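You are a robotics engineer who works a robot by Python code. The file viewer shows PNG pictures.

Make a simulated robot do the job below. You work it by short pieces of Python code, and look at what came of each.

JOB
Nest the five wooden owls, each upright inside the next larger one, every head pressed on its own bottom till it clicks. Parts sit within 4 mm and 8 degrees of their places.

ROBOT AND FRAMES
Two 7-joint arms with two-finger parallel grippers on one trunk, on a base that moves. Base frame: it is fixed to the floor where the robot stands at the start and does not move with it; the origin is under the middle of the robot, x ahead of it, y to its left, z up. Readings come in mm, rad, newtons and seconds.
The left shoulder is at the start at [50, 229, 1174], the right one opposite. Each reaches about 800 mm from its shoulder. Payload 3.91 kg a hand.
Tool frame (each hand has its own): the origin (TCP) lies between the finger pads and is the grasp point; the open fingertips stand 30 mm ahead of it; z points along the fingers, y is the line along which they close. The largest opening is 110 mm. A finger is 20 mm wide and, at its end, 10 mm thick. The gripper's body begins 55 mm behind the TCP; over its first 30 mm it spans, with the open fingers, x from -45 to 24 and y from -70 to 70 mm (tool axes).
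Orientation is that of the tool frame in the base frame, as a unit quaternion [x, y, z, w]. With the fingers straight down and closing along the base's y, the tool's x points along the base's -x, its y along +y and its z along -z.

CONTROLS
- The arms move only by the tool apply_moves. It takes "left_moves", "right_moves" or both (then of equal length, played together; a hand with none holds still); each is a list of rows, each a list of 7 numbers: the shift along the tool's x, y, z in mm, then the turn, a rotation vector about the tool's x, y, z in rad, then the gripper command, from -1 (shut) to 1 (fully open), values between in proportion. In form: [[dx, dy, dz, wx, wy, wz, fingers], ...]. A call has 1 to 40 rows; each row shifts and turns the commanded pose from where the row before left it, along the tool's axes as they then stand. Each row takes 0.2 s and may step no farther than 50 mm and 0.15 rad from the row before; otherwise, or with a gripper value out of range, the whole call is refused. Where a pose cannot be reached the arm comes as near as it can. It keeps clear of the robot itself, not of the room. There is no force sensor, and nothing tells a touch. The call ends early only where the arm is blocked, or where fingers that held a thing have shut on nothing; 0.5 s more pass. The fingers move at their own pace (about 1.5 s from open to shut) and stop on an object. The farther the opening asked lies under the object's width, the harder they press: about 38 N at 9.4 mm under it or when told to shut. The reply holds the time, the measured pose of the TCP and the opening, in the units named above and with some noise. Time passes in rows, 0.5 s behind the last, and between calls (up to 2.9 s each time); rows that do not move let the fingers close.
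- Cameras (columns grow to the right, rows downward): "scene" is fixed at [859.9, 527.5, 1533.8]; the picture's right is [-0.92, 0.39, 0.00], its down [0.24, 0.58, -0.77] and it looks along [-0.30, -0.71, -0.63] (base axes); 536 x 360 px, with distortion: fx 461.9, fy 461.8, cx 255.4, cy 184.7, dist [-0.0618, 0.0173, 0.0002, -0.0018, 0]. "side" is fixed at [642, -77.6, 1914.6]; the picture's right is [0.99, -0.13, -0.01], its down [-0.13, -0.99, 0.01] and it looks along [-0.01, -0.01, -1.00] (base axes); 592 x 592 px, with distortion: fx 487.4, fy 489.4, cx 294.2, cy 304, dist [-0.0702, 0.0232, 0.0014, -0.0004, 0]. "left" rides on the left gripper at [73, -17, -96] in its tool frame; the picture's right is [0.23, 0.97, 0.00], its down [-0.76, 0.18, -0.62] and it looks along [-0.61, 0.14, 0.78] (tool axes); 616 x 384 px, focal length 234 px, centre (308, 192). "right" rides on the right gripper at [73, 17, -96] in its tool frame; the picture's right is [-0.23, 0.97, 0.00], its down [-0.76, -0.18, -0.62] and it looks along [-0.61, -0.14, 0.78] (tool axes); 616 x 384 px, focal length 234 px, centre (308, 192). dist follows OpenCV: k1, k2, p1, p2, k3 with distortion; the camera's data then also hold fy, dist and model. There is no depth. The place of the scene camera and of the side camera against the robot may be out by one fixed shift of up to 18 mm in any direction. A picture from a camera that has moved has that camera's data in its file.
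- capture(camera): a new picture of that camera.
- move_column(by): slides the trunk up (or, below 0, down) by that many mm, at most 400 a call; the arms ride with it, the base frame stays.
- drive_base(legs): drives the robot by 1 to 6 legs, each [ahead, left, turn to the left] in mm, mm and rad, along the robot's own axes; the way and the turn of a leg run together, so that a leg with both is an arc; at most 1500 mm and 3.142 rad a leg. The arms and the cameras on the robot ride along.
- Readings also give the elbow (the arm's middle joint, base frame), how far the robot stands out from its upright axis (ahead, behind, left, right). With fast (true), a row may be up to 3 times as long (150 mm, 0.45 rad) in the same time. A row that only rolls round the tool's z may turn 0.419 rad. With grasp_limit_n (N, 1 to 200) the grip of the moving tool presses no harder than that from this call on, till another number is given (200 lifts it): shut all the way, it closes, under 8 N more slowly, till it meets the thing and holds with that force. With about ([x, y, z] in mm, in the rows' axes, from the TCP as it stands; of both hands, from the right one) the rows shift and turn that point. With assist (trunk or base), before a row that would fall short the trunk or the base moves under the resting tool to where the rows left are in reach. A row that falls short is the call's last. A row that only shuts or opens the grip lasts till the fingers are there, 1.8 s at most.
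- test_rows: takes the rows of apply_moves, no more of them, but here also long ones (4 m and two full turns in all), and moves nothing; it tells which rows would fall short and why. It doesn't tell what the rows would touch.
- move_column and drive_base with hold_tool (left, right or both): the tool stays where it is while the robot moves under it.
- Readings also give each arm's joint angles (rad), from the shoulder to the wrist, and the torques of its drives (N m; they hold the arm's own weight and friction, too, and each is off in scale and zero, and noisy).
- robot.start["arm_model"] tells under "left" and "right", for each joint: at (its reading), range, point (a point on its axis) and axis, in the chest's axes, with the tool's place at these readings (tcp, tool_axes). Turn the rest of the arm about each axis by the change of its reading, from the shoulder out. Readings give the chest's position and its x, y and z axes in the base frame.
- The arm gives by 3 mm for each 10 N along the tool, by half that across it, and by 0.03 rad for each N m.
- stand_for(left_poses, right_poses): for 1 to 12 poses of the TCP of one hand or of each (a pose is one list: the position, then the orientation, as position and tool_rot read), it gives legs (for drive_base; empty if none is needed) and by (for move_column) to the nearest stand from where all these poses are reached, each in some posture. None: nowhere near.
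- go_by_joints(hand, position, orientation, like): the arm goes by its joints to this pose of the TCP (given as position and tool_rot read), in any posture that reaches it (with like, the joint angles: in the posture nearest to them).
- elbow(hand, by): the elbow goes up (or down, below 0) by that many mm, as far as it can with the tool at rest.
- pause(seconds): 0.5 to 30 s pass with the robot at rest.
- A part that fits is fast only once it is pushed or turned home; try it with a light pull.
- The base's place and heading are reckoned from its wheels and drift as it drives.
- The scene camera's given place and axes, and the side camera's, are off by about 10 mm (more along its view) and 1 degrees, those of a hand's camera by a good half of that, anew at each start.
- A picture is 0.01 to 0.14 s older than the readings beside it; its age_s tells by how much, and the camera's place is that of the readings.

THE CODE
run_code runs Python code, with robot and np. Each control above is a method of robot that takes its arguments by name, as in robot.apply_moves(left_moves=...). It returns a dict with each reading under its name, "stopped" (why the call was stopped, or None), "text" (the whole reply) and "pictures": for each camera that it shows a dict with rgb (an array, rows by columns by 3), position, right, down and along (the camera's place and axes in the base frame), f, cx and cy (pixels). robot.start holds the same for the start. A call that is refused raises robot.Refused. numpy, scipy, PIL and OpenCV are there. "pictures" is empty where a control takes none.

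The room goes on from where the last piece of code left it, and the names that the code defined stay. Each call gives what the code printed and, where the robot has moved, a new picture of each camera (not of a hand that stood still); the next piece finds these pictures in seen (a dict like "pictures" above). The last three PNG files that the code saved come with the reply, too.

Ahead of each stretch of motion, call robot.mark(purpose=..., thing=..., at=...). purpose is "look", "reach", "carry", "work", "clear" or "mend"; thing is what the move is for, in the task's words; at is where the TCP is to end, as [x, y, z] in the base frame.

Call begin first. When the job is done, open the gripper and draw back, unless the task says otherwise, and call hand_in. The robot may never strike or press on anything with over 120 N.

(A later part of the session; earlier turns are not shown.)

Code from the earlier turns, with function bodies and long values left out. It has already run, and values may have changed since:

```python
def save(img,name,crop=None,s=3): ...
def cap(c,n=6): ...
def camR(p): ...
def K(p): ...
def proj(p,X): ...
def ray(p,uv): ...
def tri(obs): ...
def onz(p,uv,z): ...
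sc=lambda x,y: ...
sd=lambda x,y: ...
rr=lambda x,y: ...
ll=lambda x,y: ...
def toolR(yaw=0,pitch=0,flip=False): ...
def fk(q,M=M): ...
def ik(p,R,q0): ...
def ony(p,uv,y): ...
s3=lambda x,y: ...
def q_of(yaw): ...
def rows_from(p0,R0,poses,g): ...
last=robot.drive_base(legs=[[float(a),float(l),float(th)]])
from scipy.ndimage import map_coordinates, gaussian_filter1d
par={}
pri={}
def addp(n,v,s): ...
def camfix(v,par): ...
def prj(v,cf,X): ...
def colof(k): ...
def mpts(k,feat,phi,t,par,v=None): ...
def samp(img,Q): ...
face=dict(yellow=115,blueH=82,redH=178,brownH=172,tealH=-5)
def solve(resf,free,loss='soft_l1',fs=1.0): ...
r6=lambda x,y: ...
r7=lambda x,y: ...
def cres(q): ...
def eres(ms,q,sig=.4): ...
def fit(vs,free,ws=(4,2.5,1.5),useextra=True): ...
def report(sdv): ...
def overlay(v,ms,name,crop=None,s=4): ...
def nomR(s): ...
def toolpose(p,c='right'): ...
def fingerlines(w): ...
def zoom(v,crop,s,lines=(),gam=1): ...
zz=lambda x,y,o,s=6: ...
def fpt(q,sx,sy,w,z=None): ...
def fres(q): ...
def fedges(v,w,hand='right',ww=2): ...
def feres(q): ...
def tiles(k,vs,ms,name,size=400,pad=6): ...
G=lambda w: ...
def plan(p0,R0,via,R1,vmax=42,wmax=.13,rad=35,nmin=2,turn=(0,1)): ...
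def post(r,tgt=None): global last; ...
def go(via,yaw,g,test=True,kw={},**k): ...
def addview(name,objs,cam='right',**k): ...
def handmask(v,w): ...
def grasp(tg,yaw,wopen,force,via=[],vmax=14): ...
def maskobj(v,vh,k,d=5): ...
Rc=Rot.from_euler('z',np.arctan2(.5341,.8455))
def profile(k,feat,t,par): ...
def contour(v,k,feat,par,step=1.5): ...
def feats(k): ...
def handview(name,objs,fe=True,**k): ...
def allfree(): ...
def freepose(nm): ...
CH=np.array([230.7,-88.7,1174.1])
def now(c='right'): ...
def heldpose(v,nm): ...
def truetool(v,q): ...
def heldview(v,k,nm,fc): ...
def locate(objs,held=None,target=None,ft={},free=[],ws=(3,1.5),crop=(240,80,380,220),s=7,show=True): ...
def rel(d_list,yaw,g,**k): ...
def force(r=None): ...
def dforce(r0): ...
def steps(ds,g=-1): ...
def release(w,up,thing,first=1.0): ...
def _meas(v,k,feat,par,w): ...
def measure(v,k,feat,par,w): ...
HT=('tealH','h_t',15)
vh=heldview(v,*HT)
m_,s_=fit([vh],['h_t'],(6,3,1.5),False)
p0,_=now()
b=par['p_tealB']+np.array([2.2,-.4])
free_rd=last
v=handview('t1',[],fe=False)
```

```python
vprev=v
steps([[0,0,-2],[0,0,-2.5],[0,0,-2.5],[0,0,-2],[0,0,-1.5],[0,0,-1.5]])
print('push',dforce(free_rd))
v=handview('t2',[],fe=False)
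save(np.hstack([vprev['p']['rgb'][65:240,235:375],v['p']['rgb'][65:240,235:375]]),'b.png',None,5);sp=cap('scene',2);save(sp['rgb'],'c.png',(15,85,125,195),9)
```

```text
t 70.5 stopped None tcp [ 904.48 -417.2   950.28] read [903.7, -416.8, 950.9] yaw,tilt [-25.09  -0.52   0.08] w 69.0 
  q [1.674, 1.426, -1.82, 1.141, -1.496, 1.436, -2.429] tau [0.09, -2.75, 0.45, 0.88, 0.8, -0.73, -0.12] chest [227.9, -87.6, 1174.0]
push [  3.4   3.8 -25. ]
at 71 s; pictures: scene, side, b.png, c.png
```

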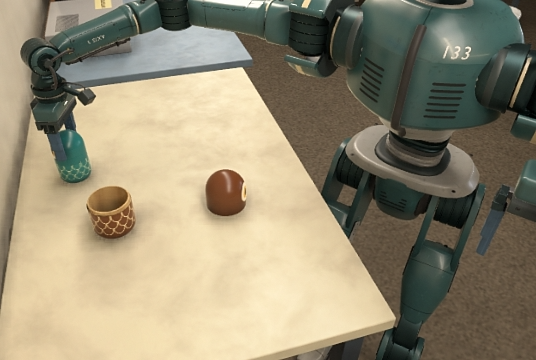

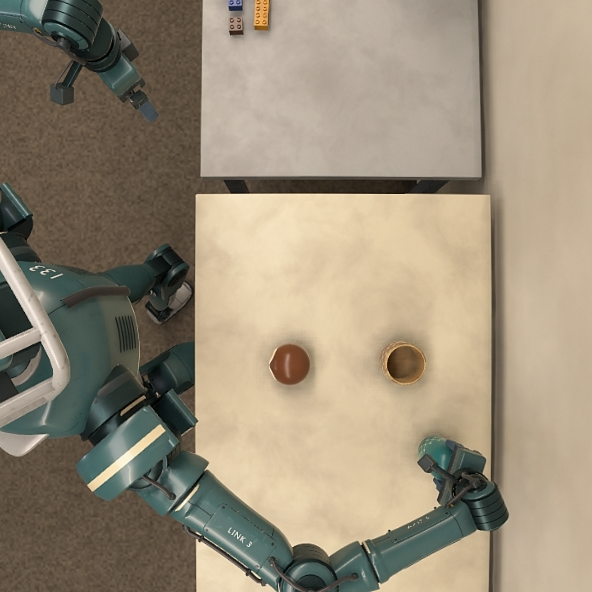

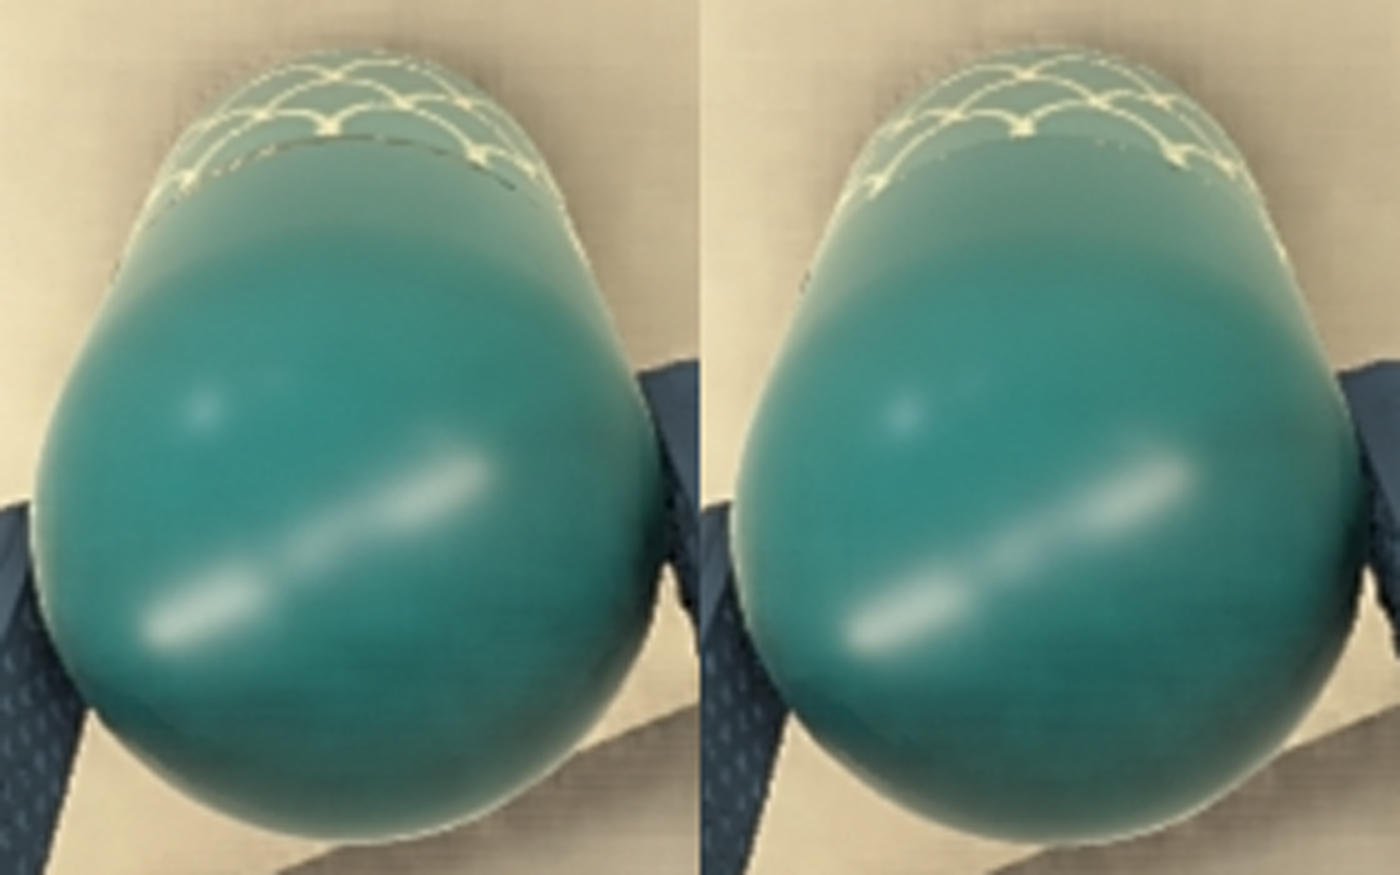

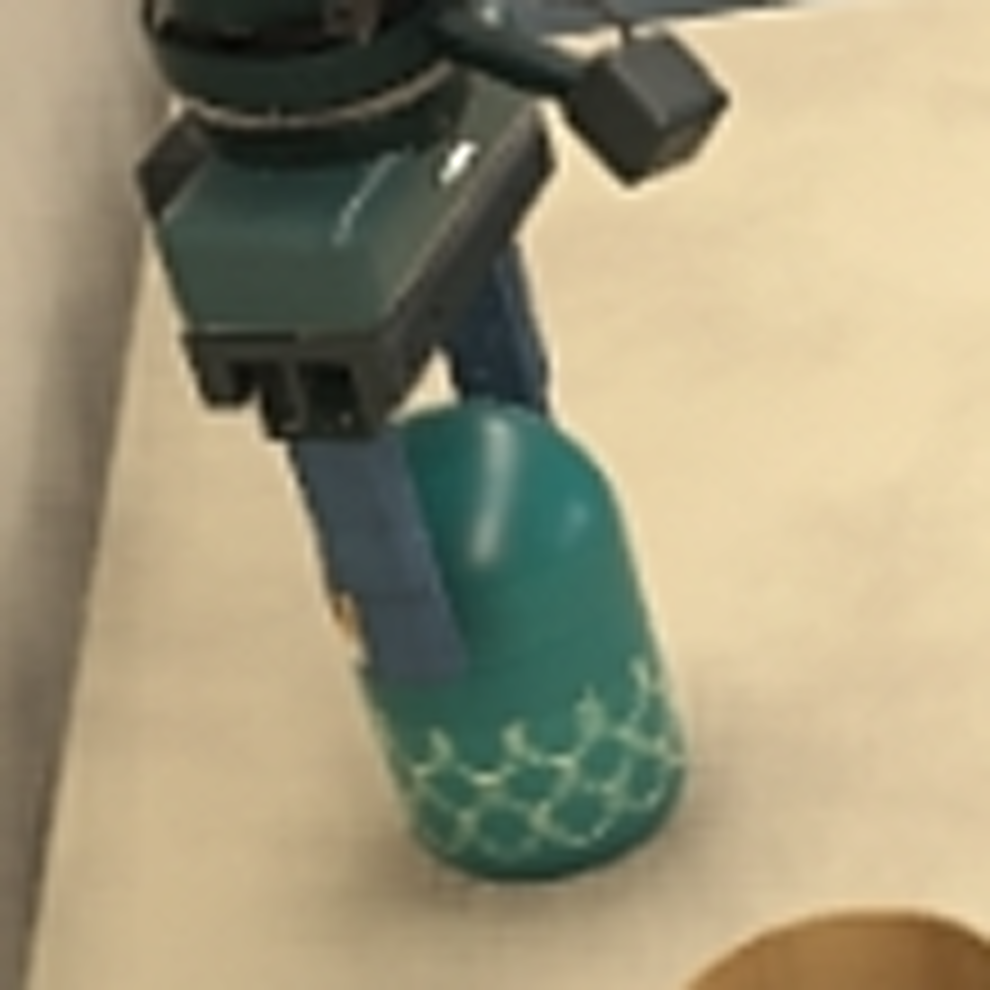

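```python
vpress=v
robot.mark(purpose='work',thing='light pull on the teal head',at=[904,-417,965])
steps([[0,0,3],[0,0,5],[0,0,5],[0,0,5],[0,0,4],[0,0,2]])
print('push',dforce(free_rd))
v=handview('t3',[],fe=False)
save(np.hstack([vpress['p']['rgb'][65:240,235:375],v['p']['rgb'][65:240,235:375]]),'b.png',None,5);sp=cap('scene',2);save(sp['rgb'],'c.png',(15,85,125,195),9)
```

```text
t 72.0 stopped None tcp [ 903.52 -416.65  965.21] read [902.0, -417.0, 966.2] yaw,tilt [-24.99  -0.03   0.13] w 69.0 
  q [1.7, 1.433, -1.794, 1.152, -1.515, 1.489, -2.426] tau [8.9, -1.99, 6.22, -0.95, 0.05, -0.03, -0.06] chest [230.4, -88.6, 1173.6]
push [ 1.7 -0.   1.2]
at 72 s; pictures: scene, right, side, b.png, c.png
```

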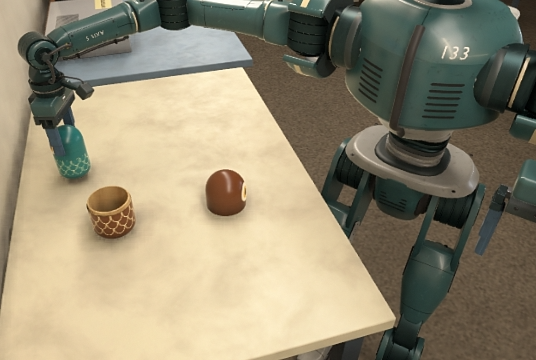

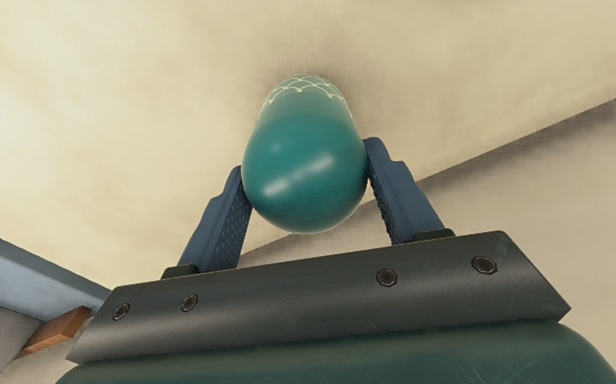

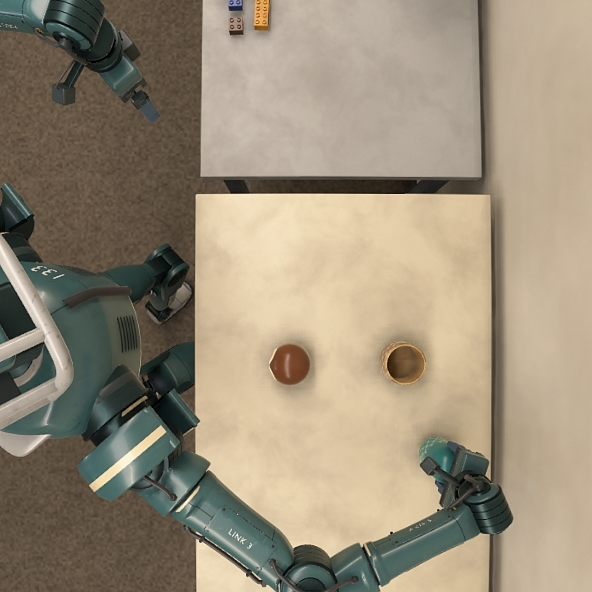

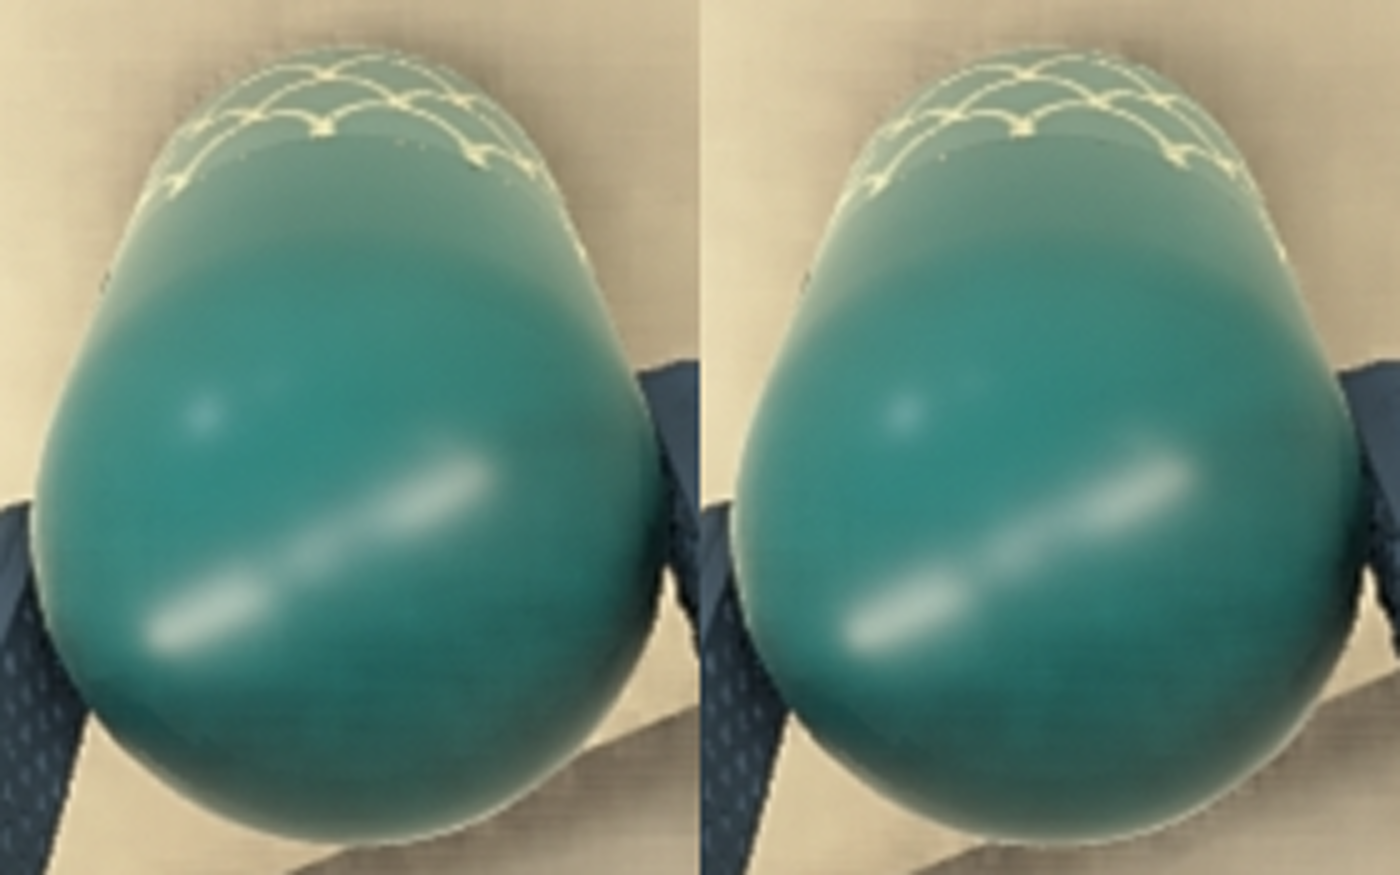

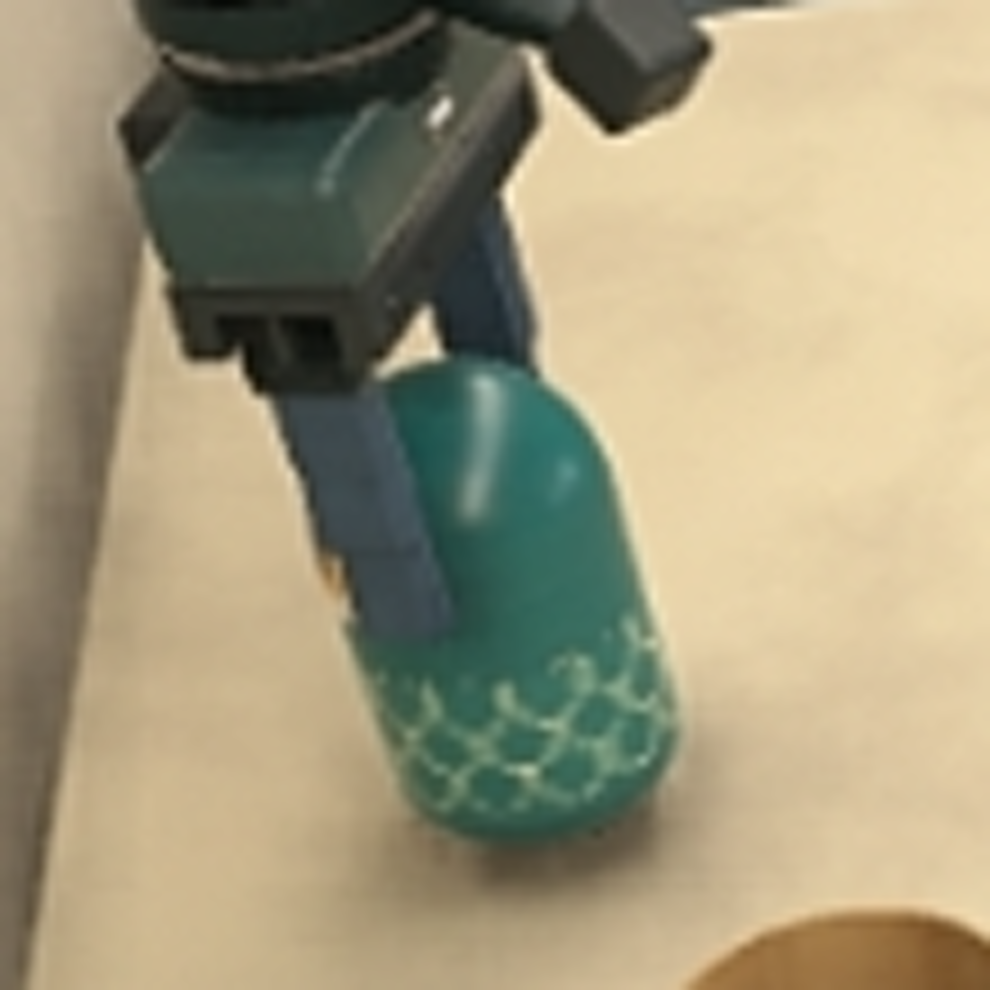

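```python
p0,_=now();b=par['p_brownB']+np.array([2.0,-.9])
addp('h_t',[1.9,0.0,50.5,0,0],[.5,.2,.5,.008,.008])
robot.mark(purpose='carry',thing='teal owl into the brown bottom',at=[float(b[0]),float(b[1]),956])
go([[p0[0],p0[1],1050],[b[0],b[1],1054],[b[0],b[1],1035]],-25,-1,vmax=34,rad=35)
v=locate(['brownB'],HT,'brownB',{'brownB':['sh','rim']},ws=(4,2,1.5),crop=(220,40,400,245),s=5)
save(cap('scene',2)['rgb'],'c.png',(50,105,170,250),7)
```

```text
t 75.2 stopped None tcp [ 852.46 -212.39 1033.67] read [852.7, -213.3, 1033.4] yaw,tilt [-24.94   0.06   0.13] w 69.0 err [-0.44 -0.41 -1.33]
  q [1.782, 1.23, -1.688, 1.562, -1.501, 1.653, -1.812] tau [12.27, -2.32, 6.91, -0.9, 0.09, 0.03, -0.03] chest [230.5, -88.5, 1173.3]
held [ 2.102  0.026 50.454 -0.005  0.016]
true tcp [ 852.51 -212.58 1033.64] +- [0.25 0.24 0.51] blend [ 852.46 -212.39 1033.67] {}
  res [('brownB', 'rim', 59, 0.08)]
  held base [ 850.24 -211.3   983.2 ] axis [ 0.014 -0.013  1.   ] height 134.38
  to go [0.67 0.23] gap to lip 61.51
at 75 s; pictures: scene, right, side, a.png, c.png
```

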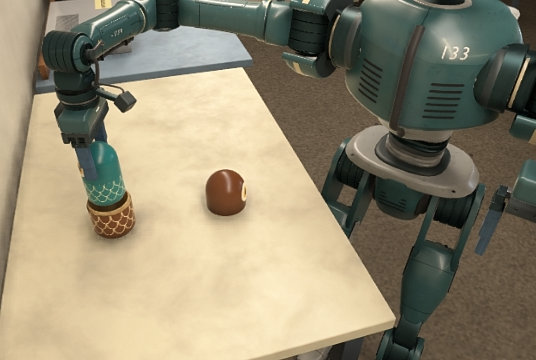

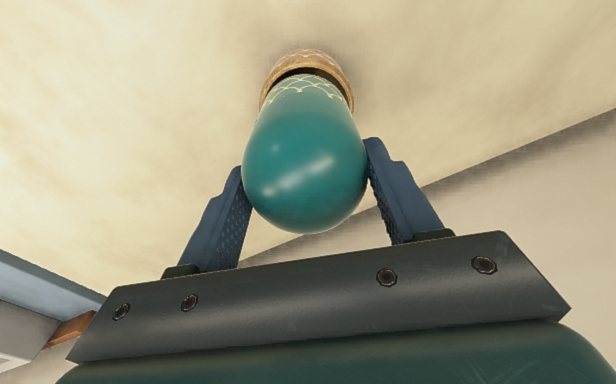

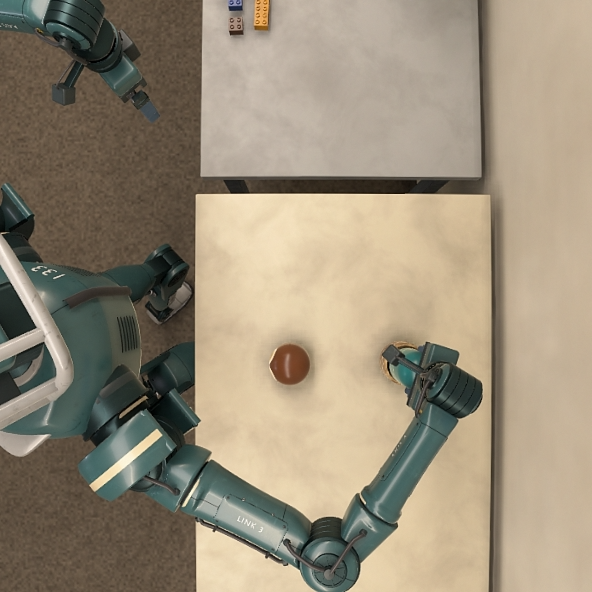

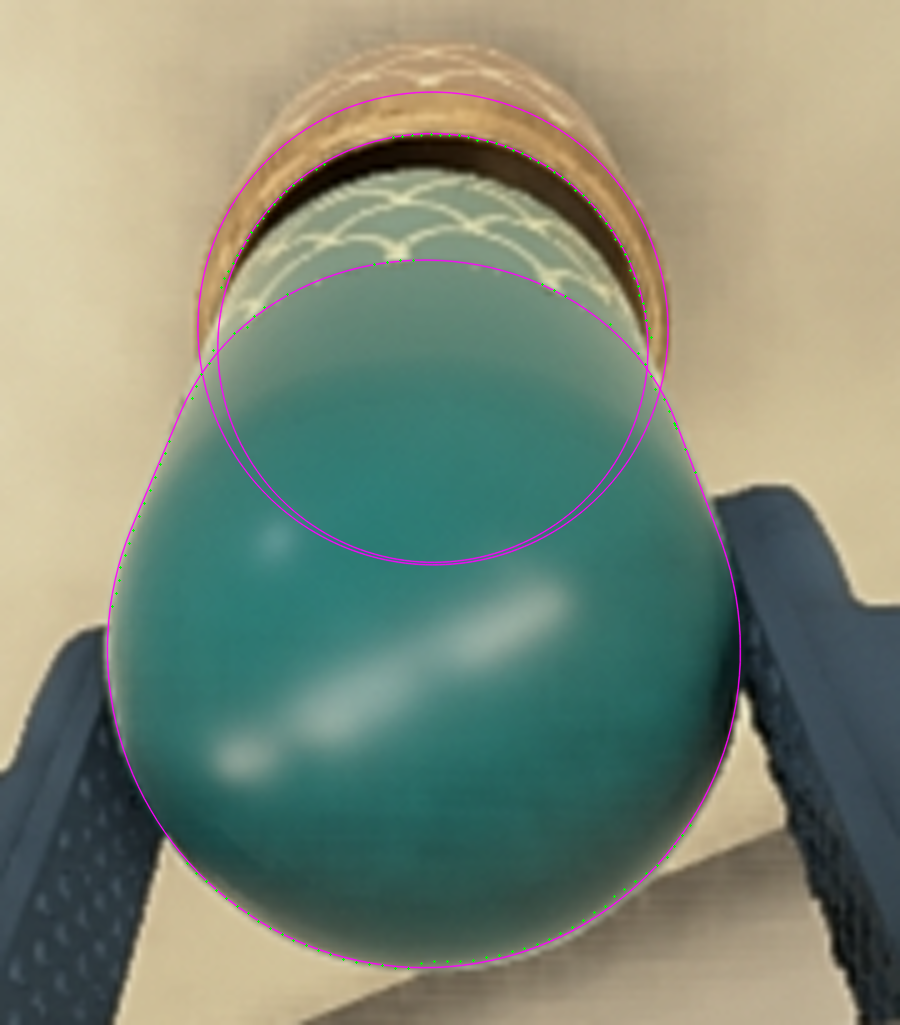

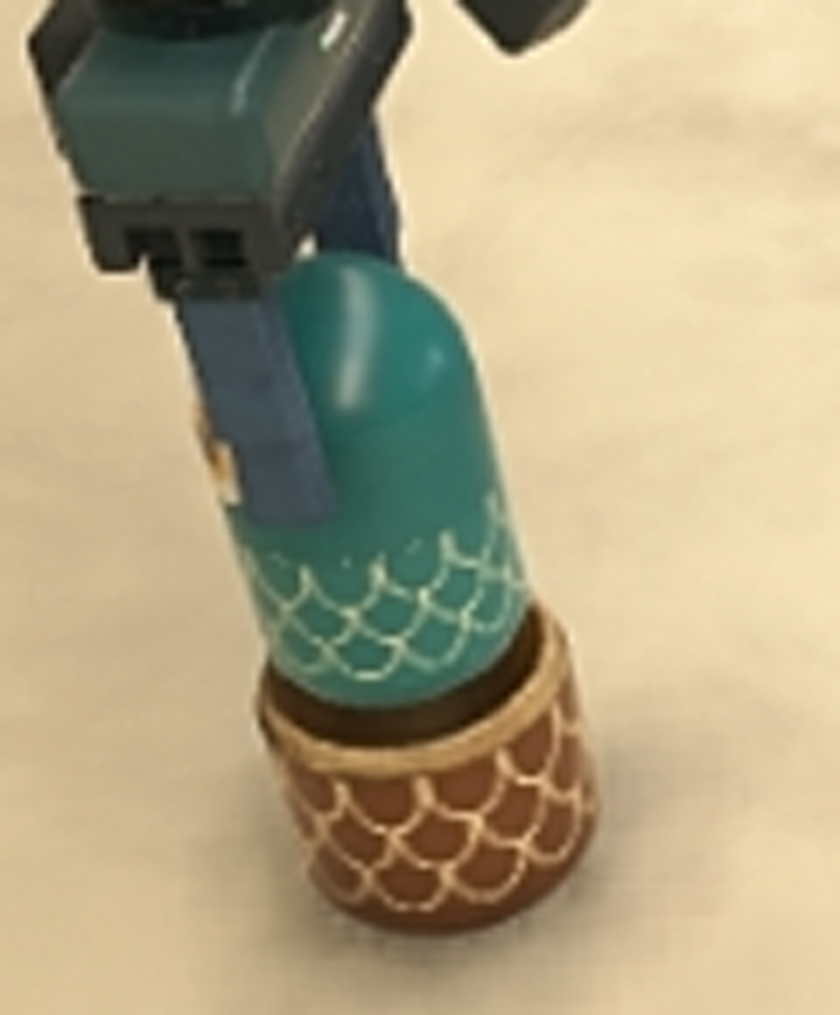

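```python
free_rd=last
rel([[.7,.1,-7],[.7,.1,-78]],-24.94,-1,vmax=13,rad=3)
print('push',dforce(free_rd))
v=locate(['brownB'],HT,'brownB',{'brownB':['sh','rim']},ws=(4,2,1.5),crop=(210,40,410,245),s=5)
save(cap('scene',2)['rgb'],'c.png',(50,105,170,250),7)
```

```text
t 77.3 stopped None tcp [ 853.76 -211.83  957.45] read [853.2, -211.0, 956.9] yaw,tilt [-24.99   0.     0.07] w 69.0 err [0.6  0.46 1.79]
  q [1.676, 1.229, -1.789, 1.564, -1.536, 1.45, -1.812] tau [11.49, -1.0, 6.74, -0.41, 0.02, -0.11, -0.03] chest [230.3, -89.6, 1174.2]
push [-1.8 -2.   0.1]
held [ 0.993  0.079 50.878  0.002 -0.001]
true tcp [ 853.83 -211.91  957.75] +- [0.17 0.19 0.39] blend [ 853.76 -211.83  957.45] {}
  res [('brownB', 'rim', 28, 0.07)]
  held base [ 852.98 -211.41  906.87] axis [-0.001  0.001  1.   ] height 58.05
  to go [-2.08  0.33] gap to lip -14.82
at 77 s; pictures: scene, right, side, a.png, c.png
```

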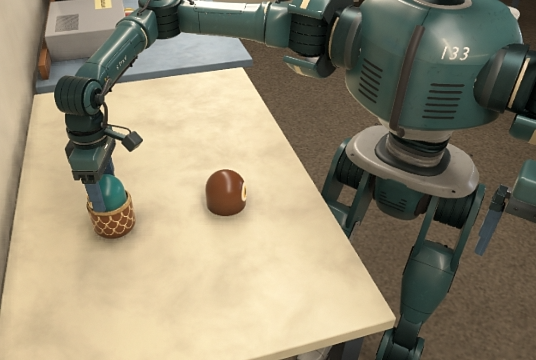

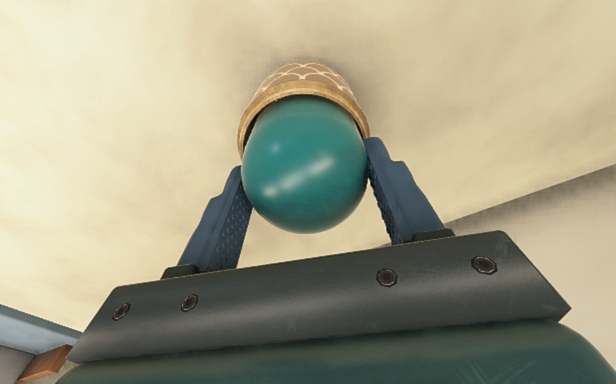

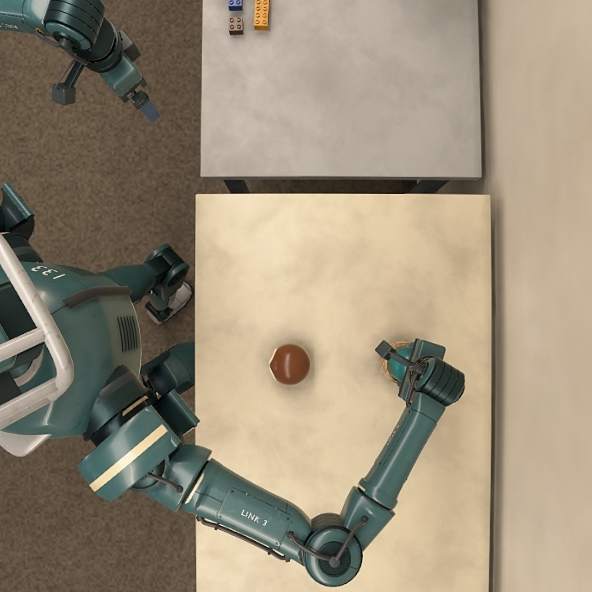

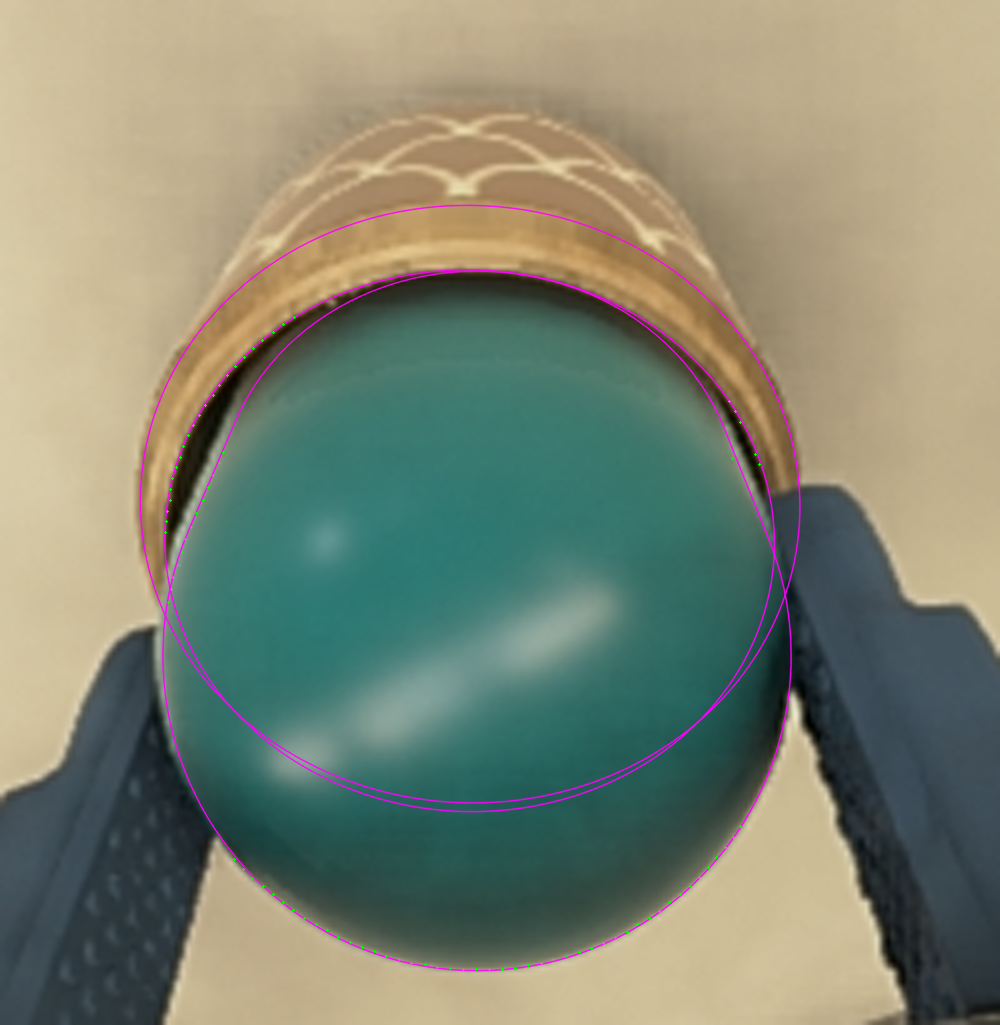

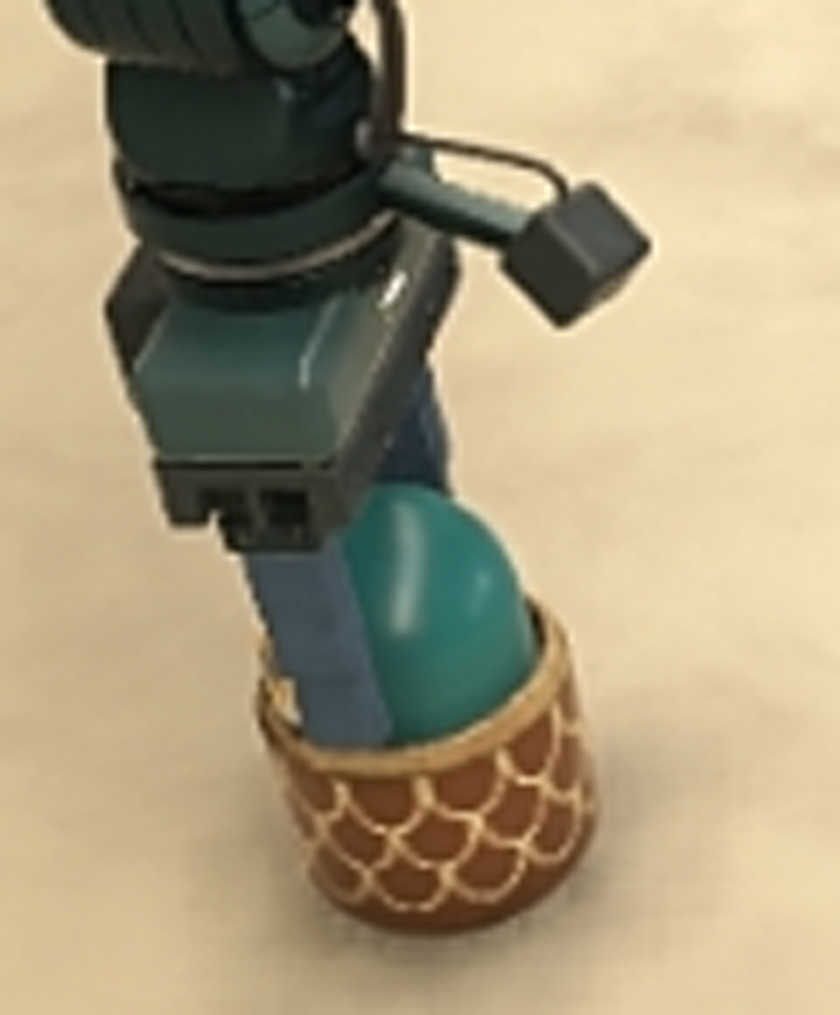

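```python
p0,R0_=now();p1=p0+[-1,.2,-1.8];tg=p1+[0,0,58]
robot.mark(purpose='clear',thing='teal owl',at=[float(x) for x in tg])
rows=rows_from(p0,R0_,[(p1,R0_)],-1)+[[0,0,0,0,0,0,-1],[0,0,0,0,0,0,G(86)],[0,0,0,0,0,0,G(86)]]+rows_from(p1,R0_,plan(p1,R0_,[tg],R0_,vmax=25),G(86))
post(robot.apply_moves(right_moves=rows),tg)
v=locate(['brownB'],None,None,{'brownB':['rim']},ws=(3,1.5),crop=(230,35,390,205),s=6);vbrownB=v
h=par['p_brownH'];p0,_=now()
robot.mark(purpose='reach',thing='brown head',at=[float(h[0]),float(h[1]),899])
go([[h[0]+60,h[1],1008],[h[0],h[1],990],[h[0],h[1],962]],-15,G(106),vmax=42,rad=45)
v=locate(['brownH','brownB'],ft={'brownB':['sh','sil']},show=False);overlay(v,v['ms'],'b.png',None,2)
save(cap('scene',2)['rgb'],'c.png',(50,105,170,250),7)
```

```text
t 79.5 stopped None tcp [ 853.99 -211.09 1014.52] read [853.9, -211.0, 1014.5] yaw,tilt [-25.    -0.07  -0.49] w 85.9 err [1.23 0.53 0.87]
  q [1.763, 1.225, -1.724, 1.562, -1.513, 1.604, -1.808] tau [10.72, -1.99, 6.17, -0.73, 0.07, 0.04, -0.08] chest [230.0, -89.6, 1174.2]
true tcp [ 853.59 -211.13 1013.8 ] +- [0.22 0.24 0.49] blend [ 853.99 -211.09 1014.52] {}
  res [('brownB', 'rim', 49, 0.13)]
t 81.7 stopped None tcp [ 614.85 -185.39  961.45] read [613.8, -185.9, 960.7] yaw,tilt [-15.06   0.29   0.41] w 105.7 err [-2.5  -1.12 -0.55]
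  q [1.618, 1.463, -1.724, 2.494, -1.649, 1.496, -1.281] tau [5.55, 0.3, 4.47, 0.42, 0.05, -0.11, -0.05] chest [230.0, -89.7, 1174.2]
true tcp [ 613.82 -185.01  962.37] +- [0.24 0.22 0.19] blend [ 614.85 -185.39  961.45] {}
  res [('brownH', 'sil', 88, 0.09)]
at 82 s; pictures: scene, right, side, a.png, b.png, c.png
```

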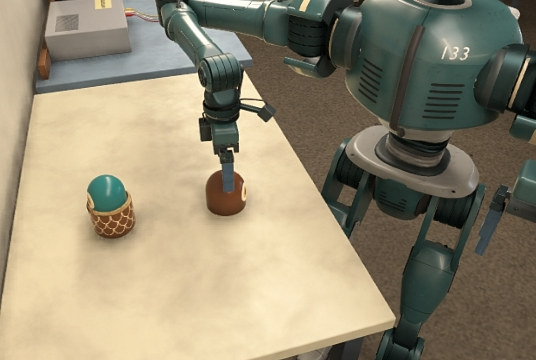

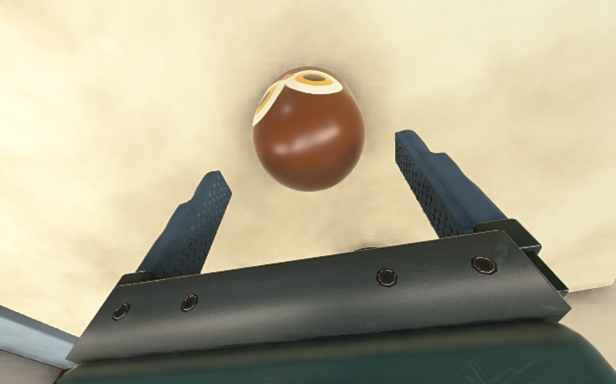

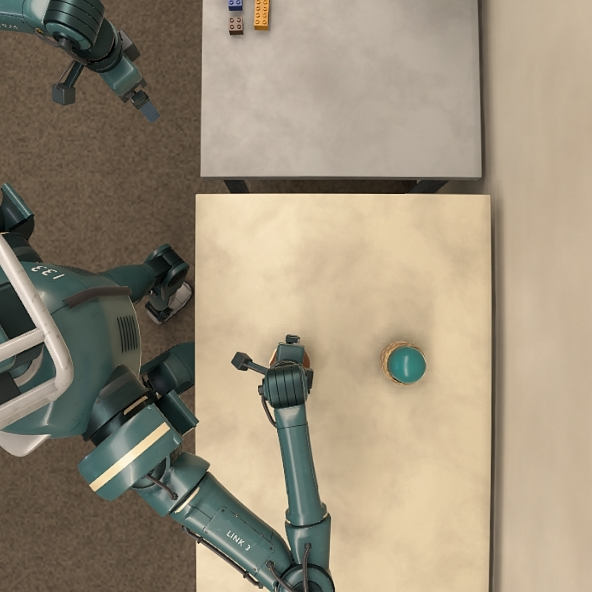

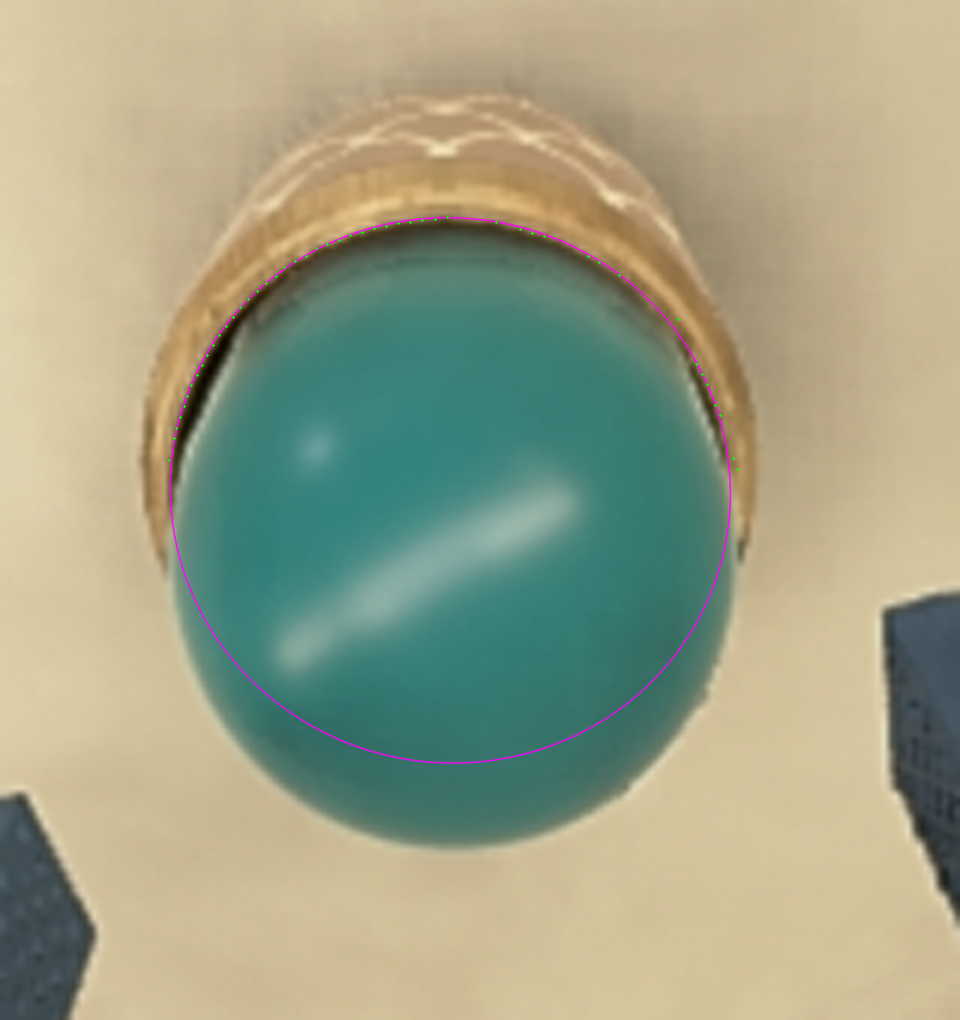

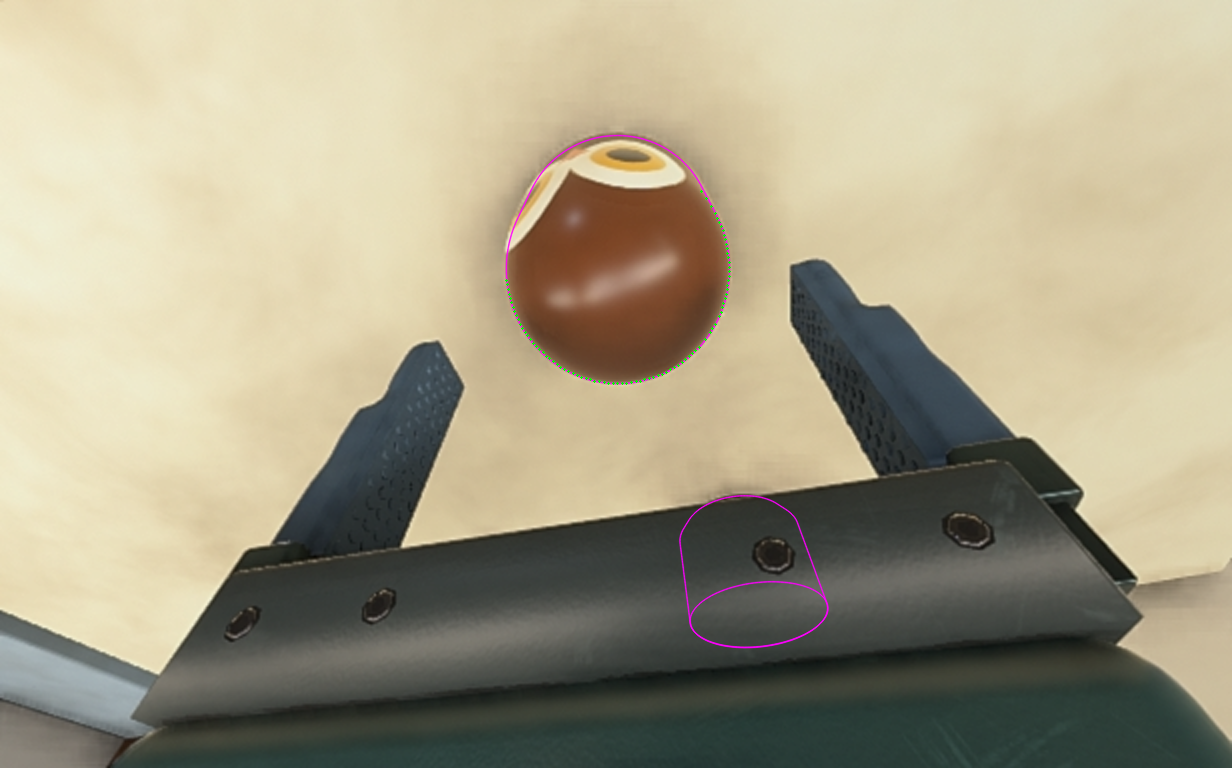

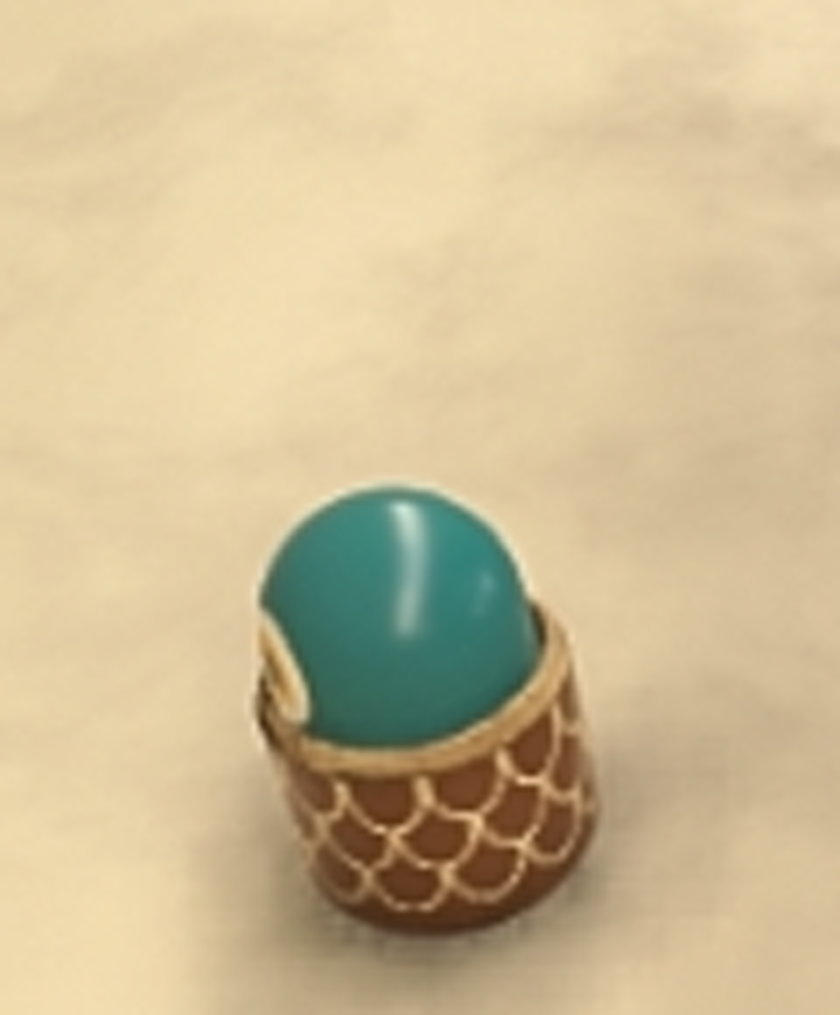

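```python
sp=addview('s_t',['tealH'],'scene');dp=addview('d_t',['tealH'],'side')
addp('h_t2',[*par['p_brownB'],57,0,0],[3,3,4,.002,.002])
vsx=[dict(vv,objs=['tealH'],pose={'tealH':freepose('h_t2')},face={'tealH':-5}) for vv in (vbrownB,sp,dp)]
for w in(3,1.5):
    mm=[measure(vv,'tealH','sil',par,w) for vv in vsx]
    for m in mm:
        ok=m['t']>.15
        for n in('ph','t','E','N'):m[n]=m[n][ok]
    s_=solve(lambda q:eres([m for m in mm if len(m['t'])],q),['h_t2'],'cauchy')
print('teal in brown',par['h_t2'],par['p_brownB'])
face['brownH']=180
grasp([*par['p_brownH'],901],-9,106,200)
v=handview('b0',[],fe=False)
addp('h_w',[0,0,now()[0][2]-par['zt'][0],0,0],[3,1,1,.003,.003]);HW=('brownH','h_w',189)
vh=heldview(v,*HW);m_,s_=fit([vh],['h_w'],(6,3,1.5),False);print(par['h_w'],s_,np.median(np.abs(eres(m_,par,1))));overlay(vh,m_,'a.png',(205,65,415,275),5)
```

```text
teal in brown [ 851.695 -210.68    57.779   -0.       0.   ] [ 850.905 -211.076]
t 84.3 stopped None tcp [ 618.45 -182.42  899.66] read [618.2, -183.0, 899.9] yaw,tilt [-8.87  0.07  0.09] w 85.1 err [ 1.1   1.85 -1.34]
  q [1.485, 1.403, -1.861, 2.431, -1.871, 1.34, -1.358] tau [5.85, 0.76, 4.19, 1.36, 0.02, -0.05, -0.03] chest [230.6, -89.9, 1177.4]
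Traceback (most recent call last):
  File "code11", line 99, in solve
    r=least_squares(f,(np.concatenate([par[n] for n in free])-m)/sc_,max_nfev=12,x_scale='jac')
  File "code11", line 97, in f
    r=resf(un(x)); r=np.sign(r)*np.sqrt(fs*fs*np.log1p((r/fs)**2)) if loss=='cauchy' else r
  File "code11", line 130, in <lambda>
    sdv=solve(lambda q:np.concatenate([eres(ms,q)]+([e(q) for e in extra] if useextra else [])),free,'cauchy',max(1,w/1.5))
                                       ~~~~^^^^^^
  File "code11", line 125, in eres
    return np.concatenate(o)
           ~~~~~~~~~~~~~~^^^
ValueError: need at least one array to concatenate
at 84 s; pictures: scene, right, side
```

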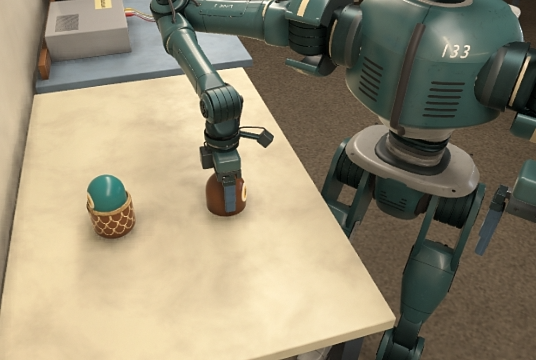

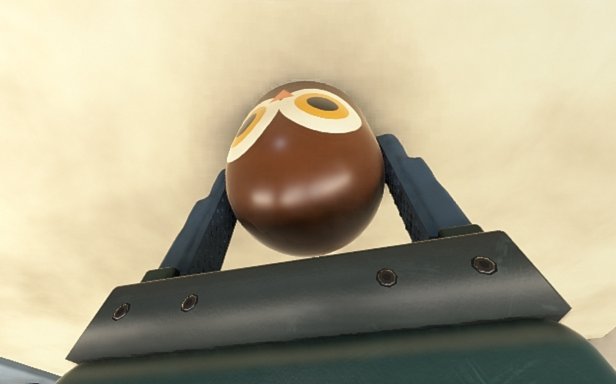

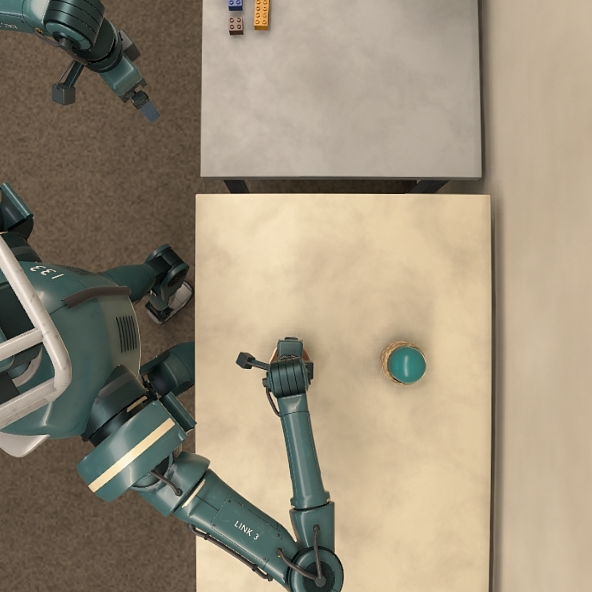

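```python
def now(c='right'):
    t,R=toolpose(robot.capture(camera=c)['pictures'][c],c)
    if c=='right':
        ch=CH.copy();ch[2]=last['chest position'][2]
        tf,Rf,_=fk(np.array(last['right_joint angles']));tf=Rc.apply(tf)+ch
        t=.4*tf+.3*t+.3*np.array(last['right_position'])
    return t,R
_m_old=_meas
def _meas(v,k,feat,par,w):
    if not(k=='brownH' and 'pose' in v): return _m_old(v,k,feat,par,w)
    ph,t,U,N=contour(v,k,feat,par);img=v['p']['f32'];H,W=img.shape[:2]
    s=np.arange(-w-4,w+4.01,.125);C=samp(img,U[:,None]+N[:,None]*s[None,:,None]);g=gaussian_filter1d(C,5,axis=1,order=1)*8@np.array([.5,.6,.6])
    g[:,np.abs(s)>w]=-1e3;i=g.argmax(1);E=U+N*s[i][:,None];ok=(g.max(1)>22)&(np.abs(s[i])<w-.2)
    dphi=np.abs((np.degrees(ph)-v['face'][k]+180)%360-180);ok&=~((dphi<70)&(t>-.95)&(t<.5))
    if 'mask' in v: ok&=~v['mask'][np.clip(E[:,1].round().astype(int),0,H-1),np.clip(E[:,0].round().astype(int),0,W-1)]
    return dict(v=v,k=k,feat=feat,ph=ph[ok],t=t[ok],E=E[ok],N=N[ok])
print(now()[0],now()[1].inv().apply(np.r_[par['p_brownH'],par['zt']]-now()[0]))
addp('h_w',[0.5,0,now()[0][2]-par['zt'][0],0,0],[2,.5,1,.003,.003])
pri['H_brown']=(par['H_brown'].copy(),np.array([.6,.3]));pri['R_brown']=(par['R_brown'].copy(),np.array([.1]))
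m_,s_=fit([vh],['h_w','H_brown','R_brown'],(6,3,1.5),False);print(par['h_w'],par['H_brown'],par['R_brown'],s_,np.median(np.abs(eres(m_,par,1))));overlay(vh,m_,'a.png',(205,65,415,275),5)
```

```text
[ 618.429 -182.433  901.268] [ 0.704 -2.057 52.45 ]
[ 0.926  0.18  52.095 -0.     0.   ] [36.788 42.767] [42.414] {'h_w': array([0.187, 0.068, 0.554, 0.003, 0.003]), 'H_brown': array([0.478, 0.264]), 'R_brown': array([0.096])} 0.10269645569716193
at 84 s; pictures: a.png
```

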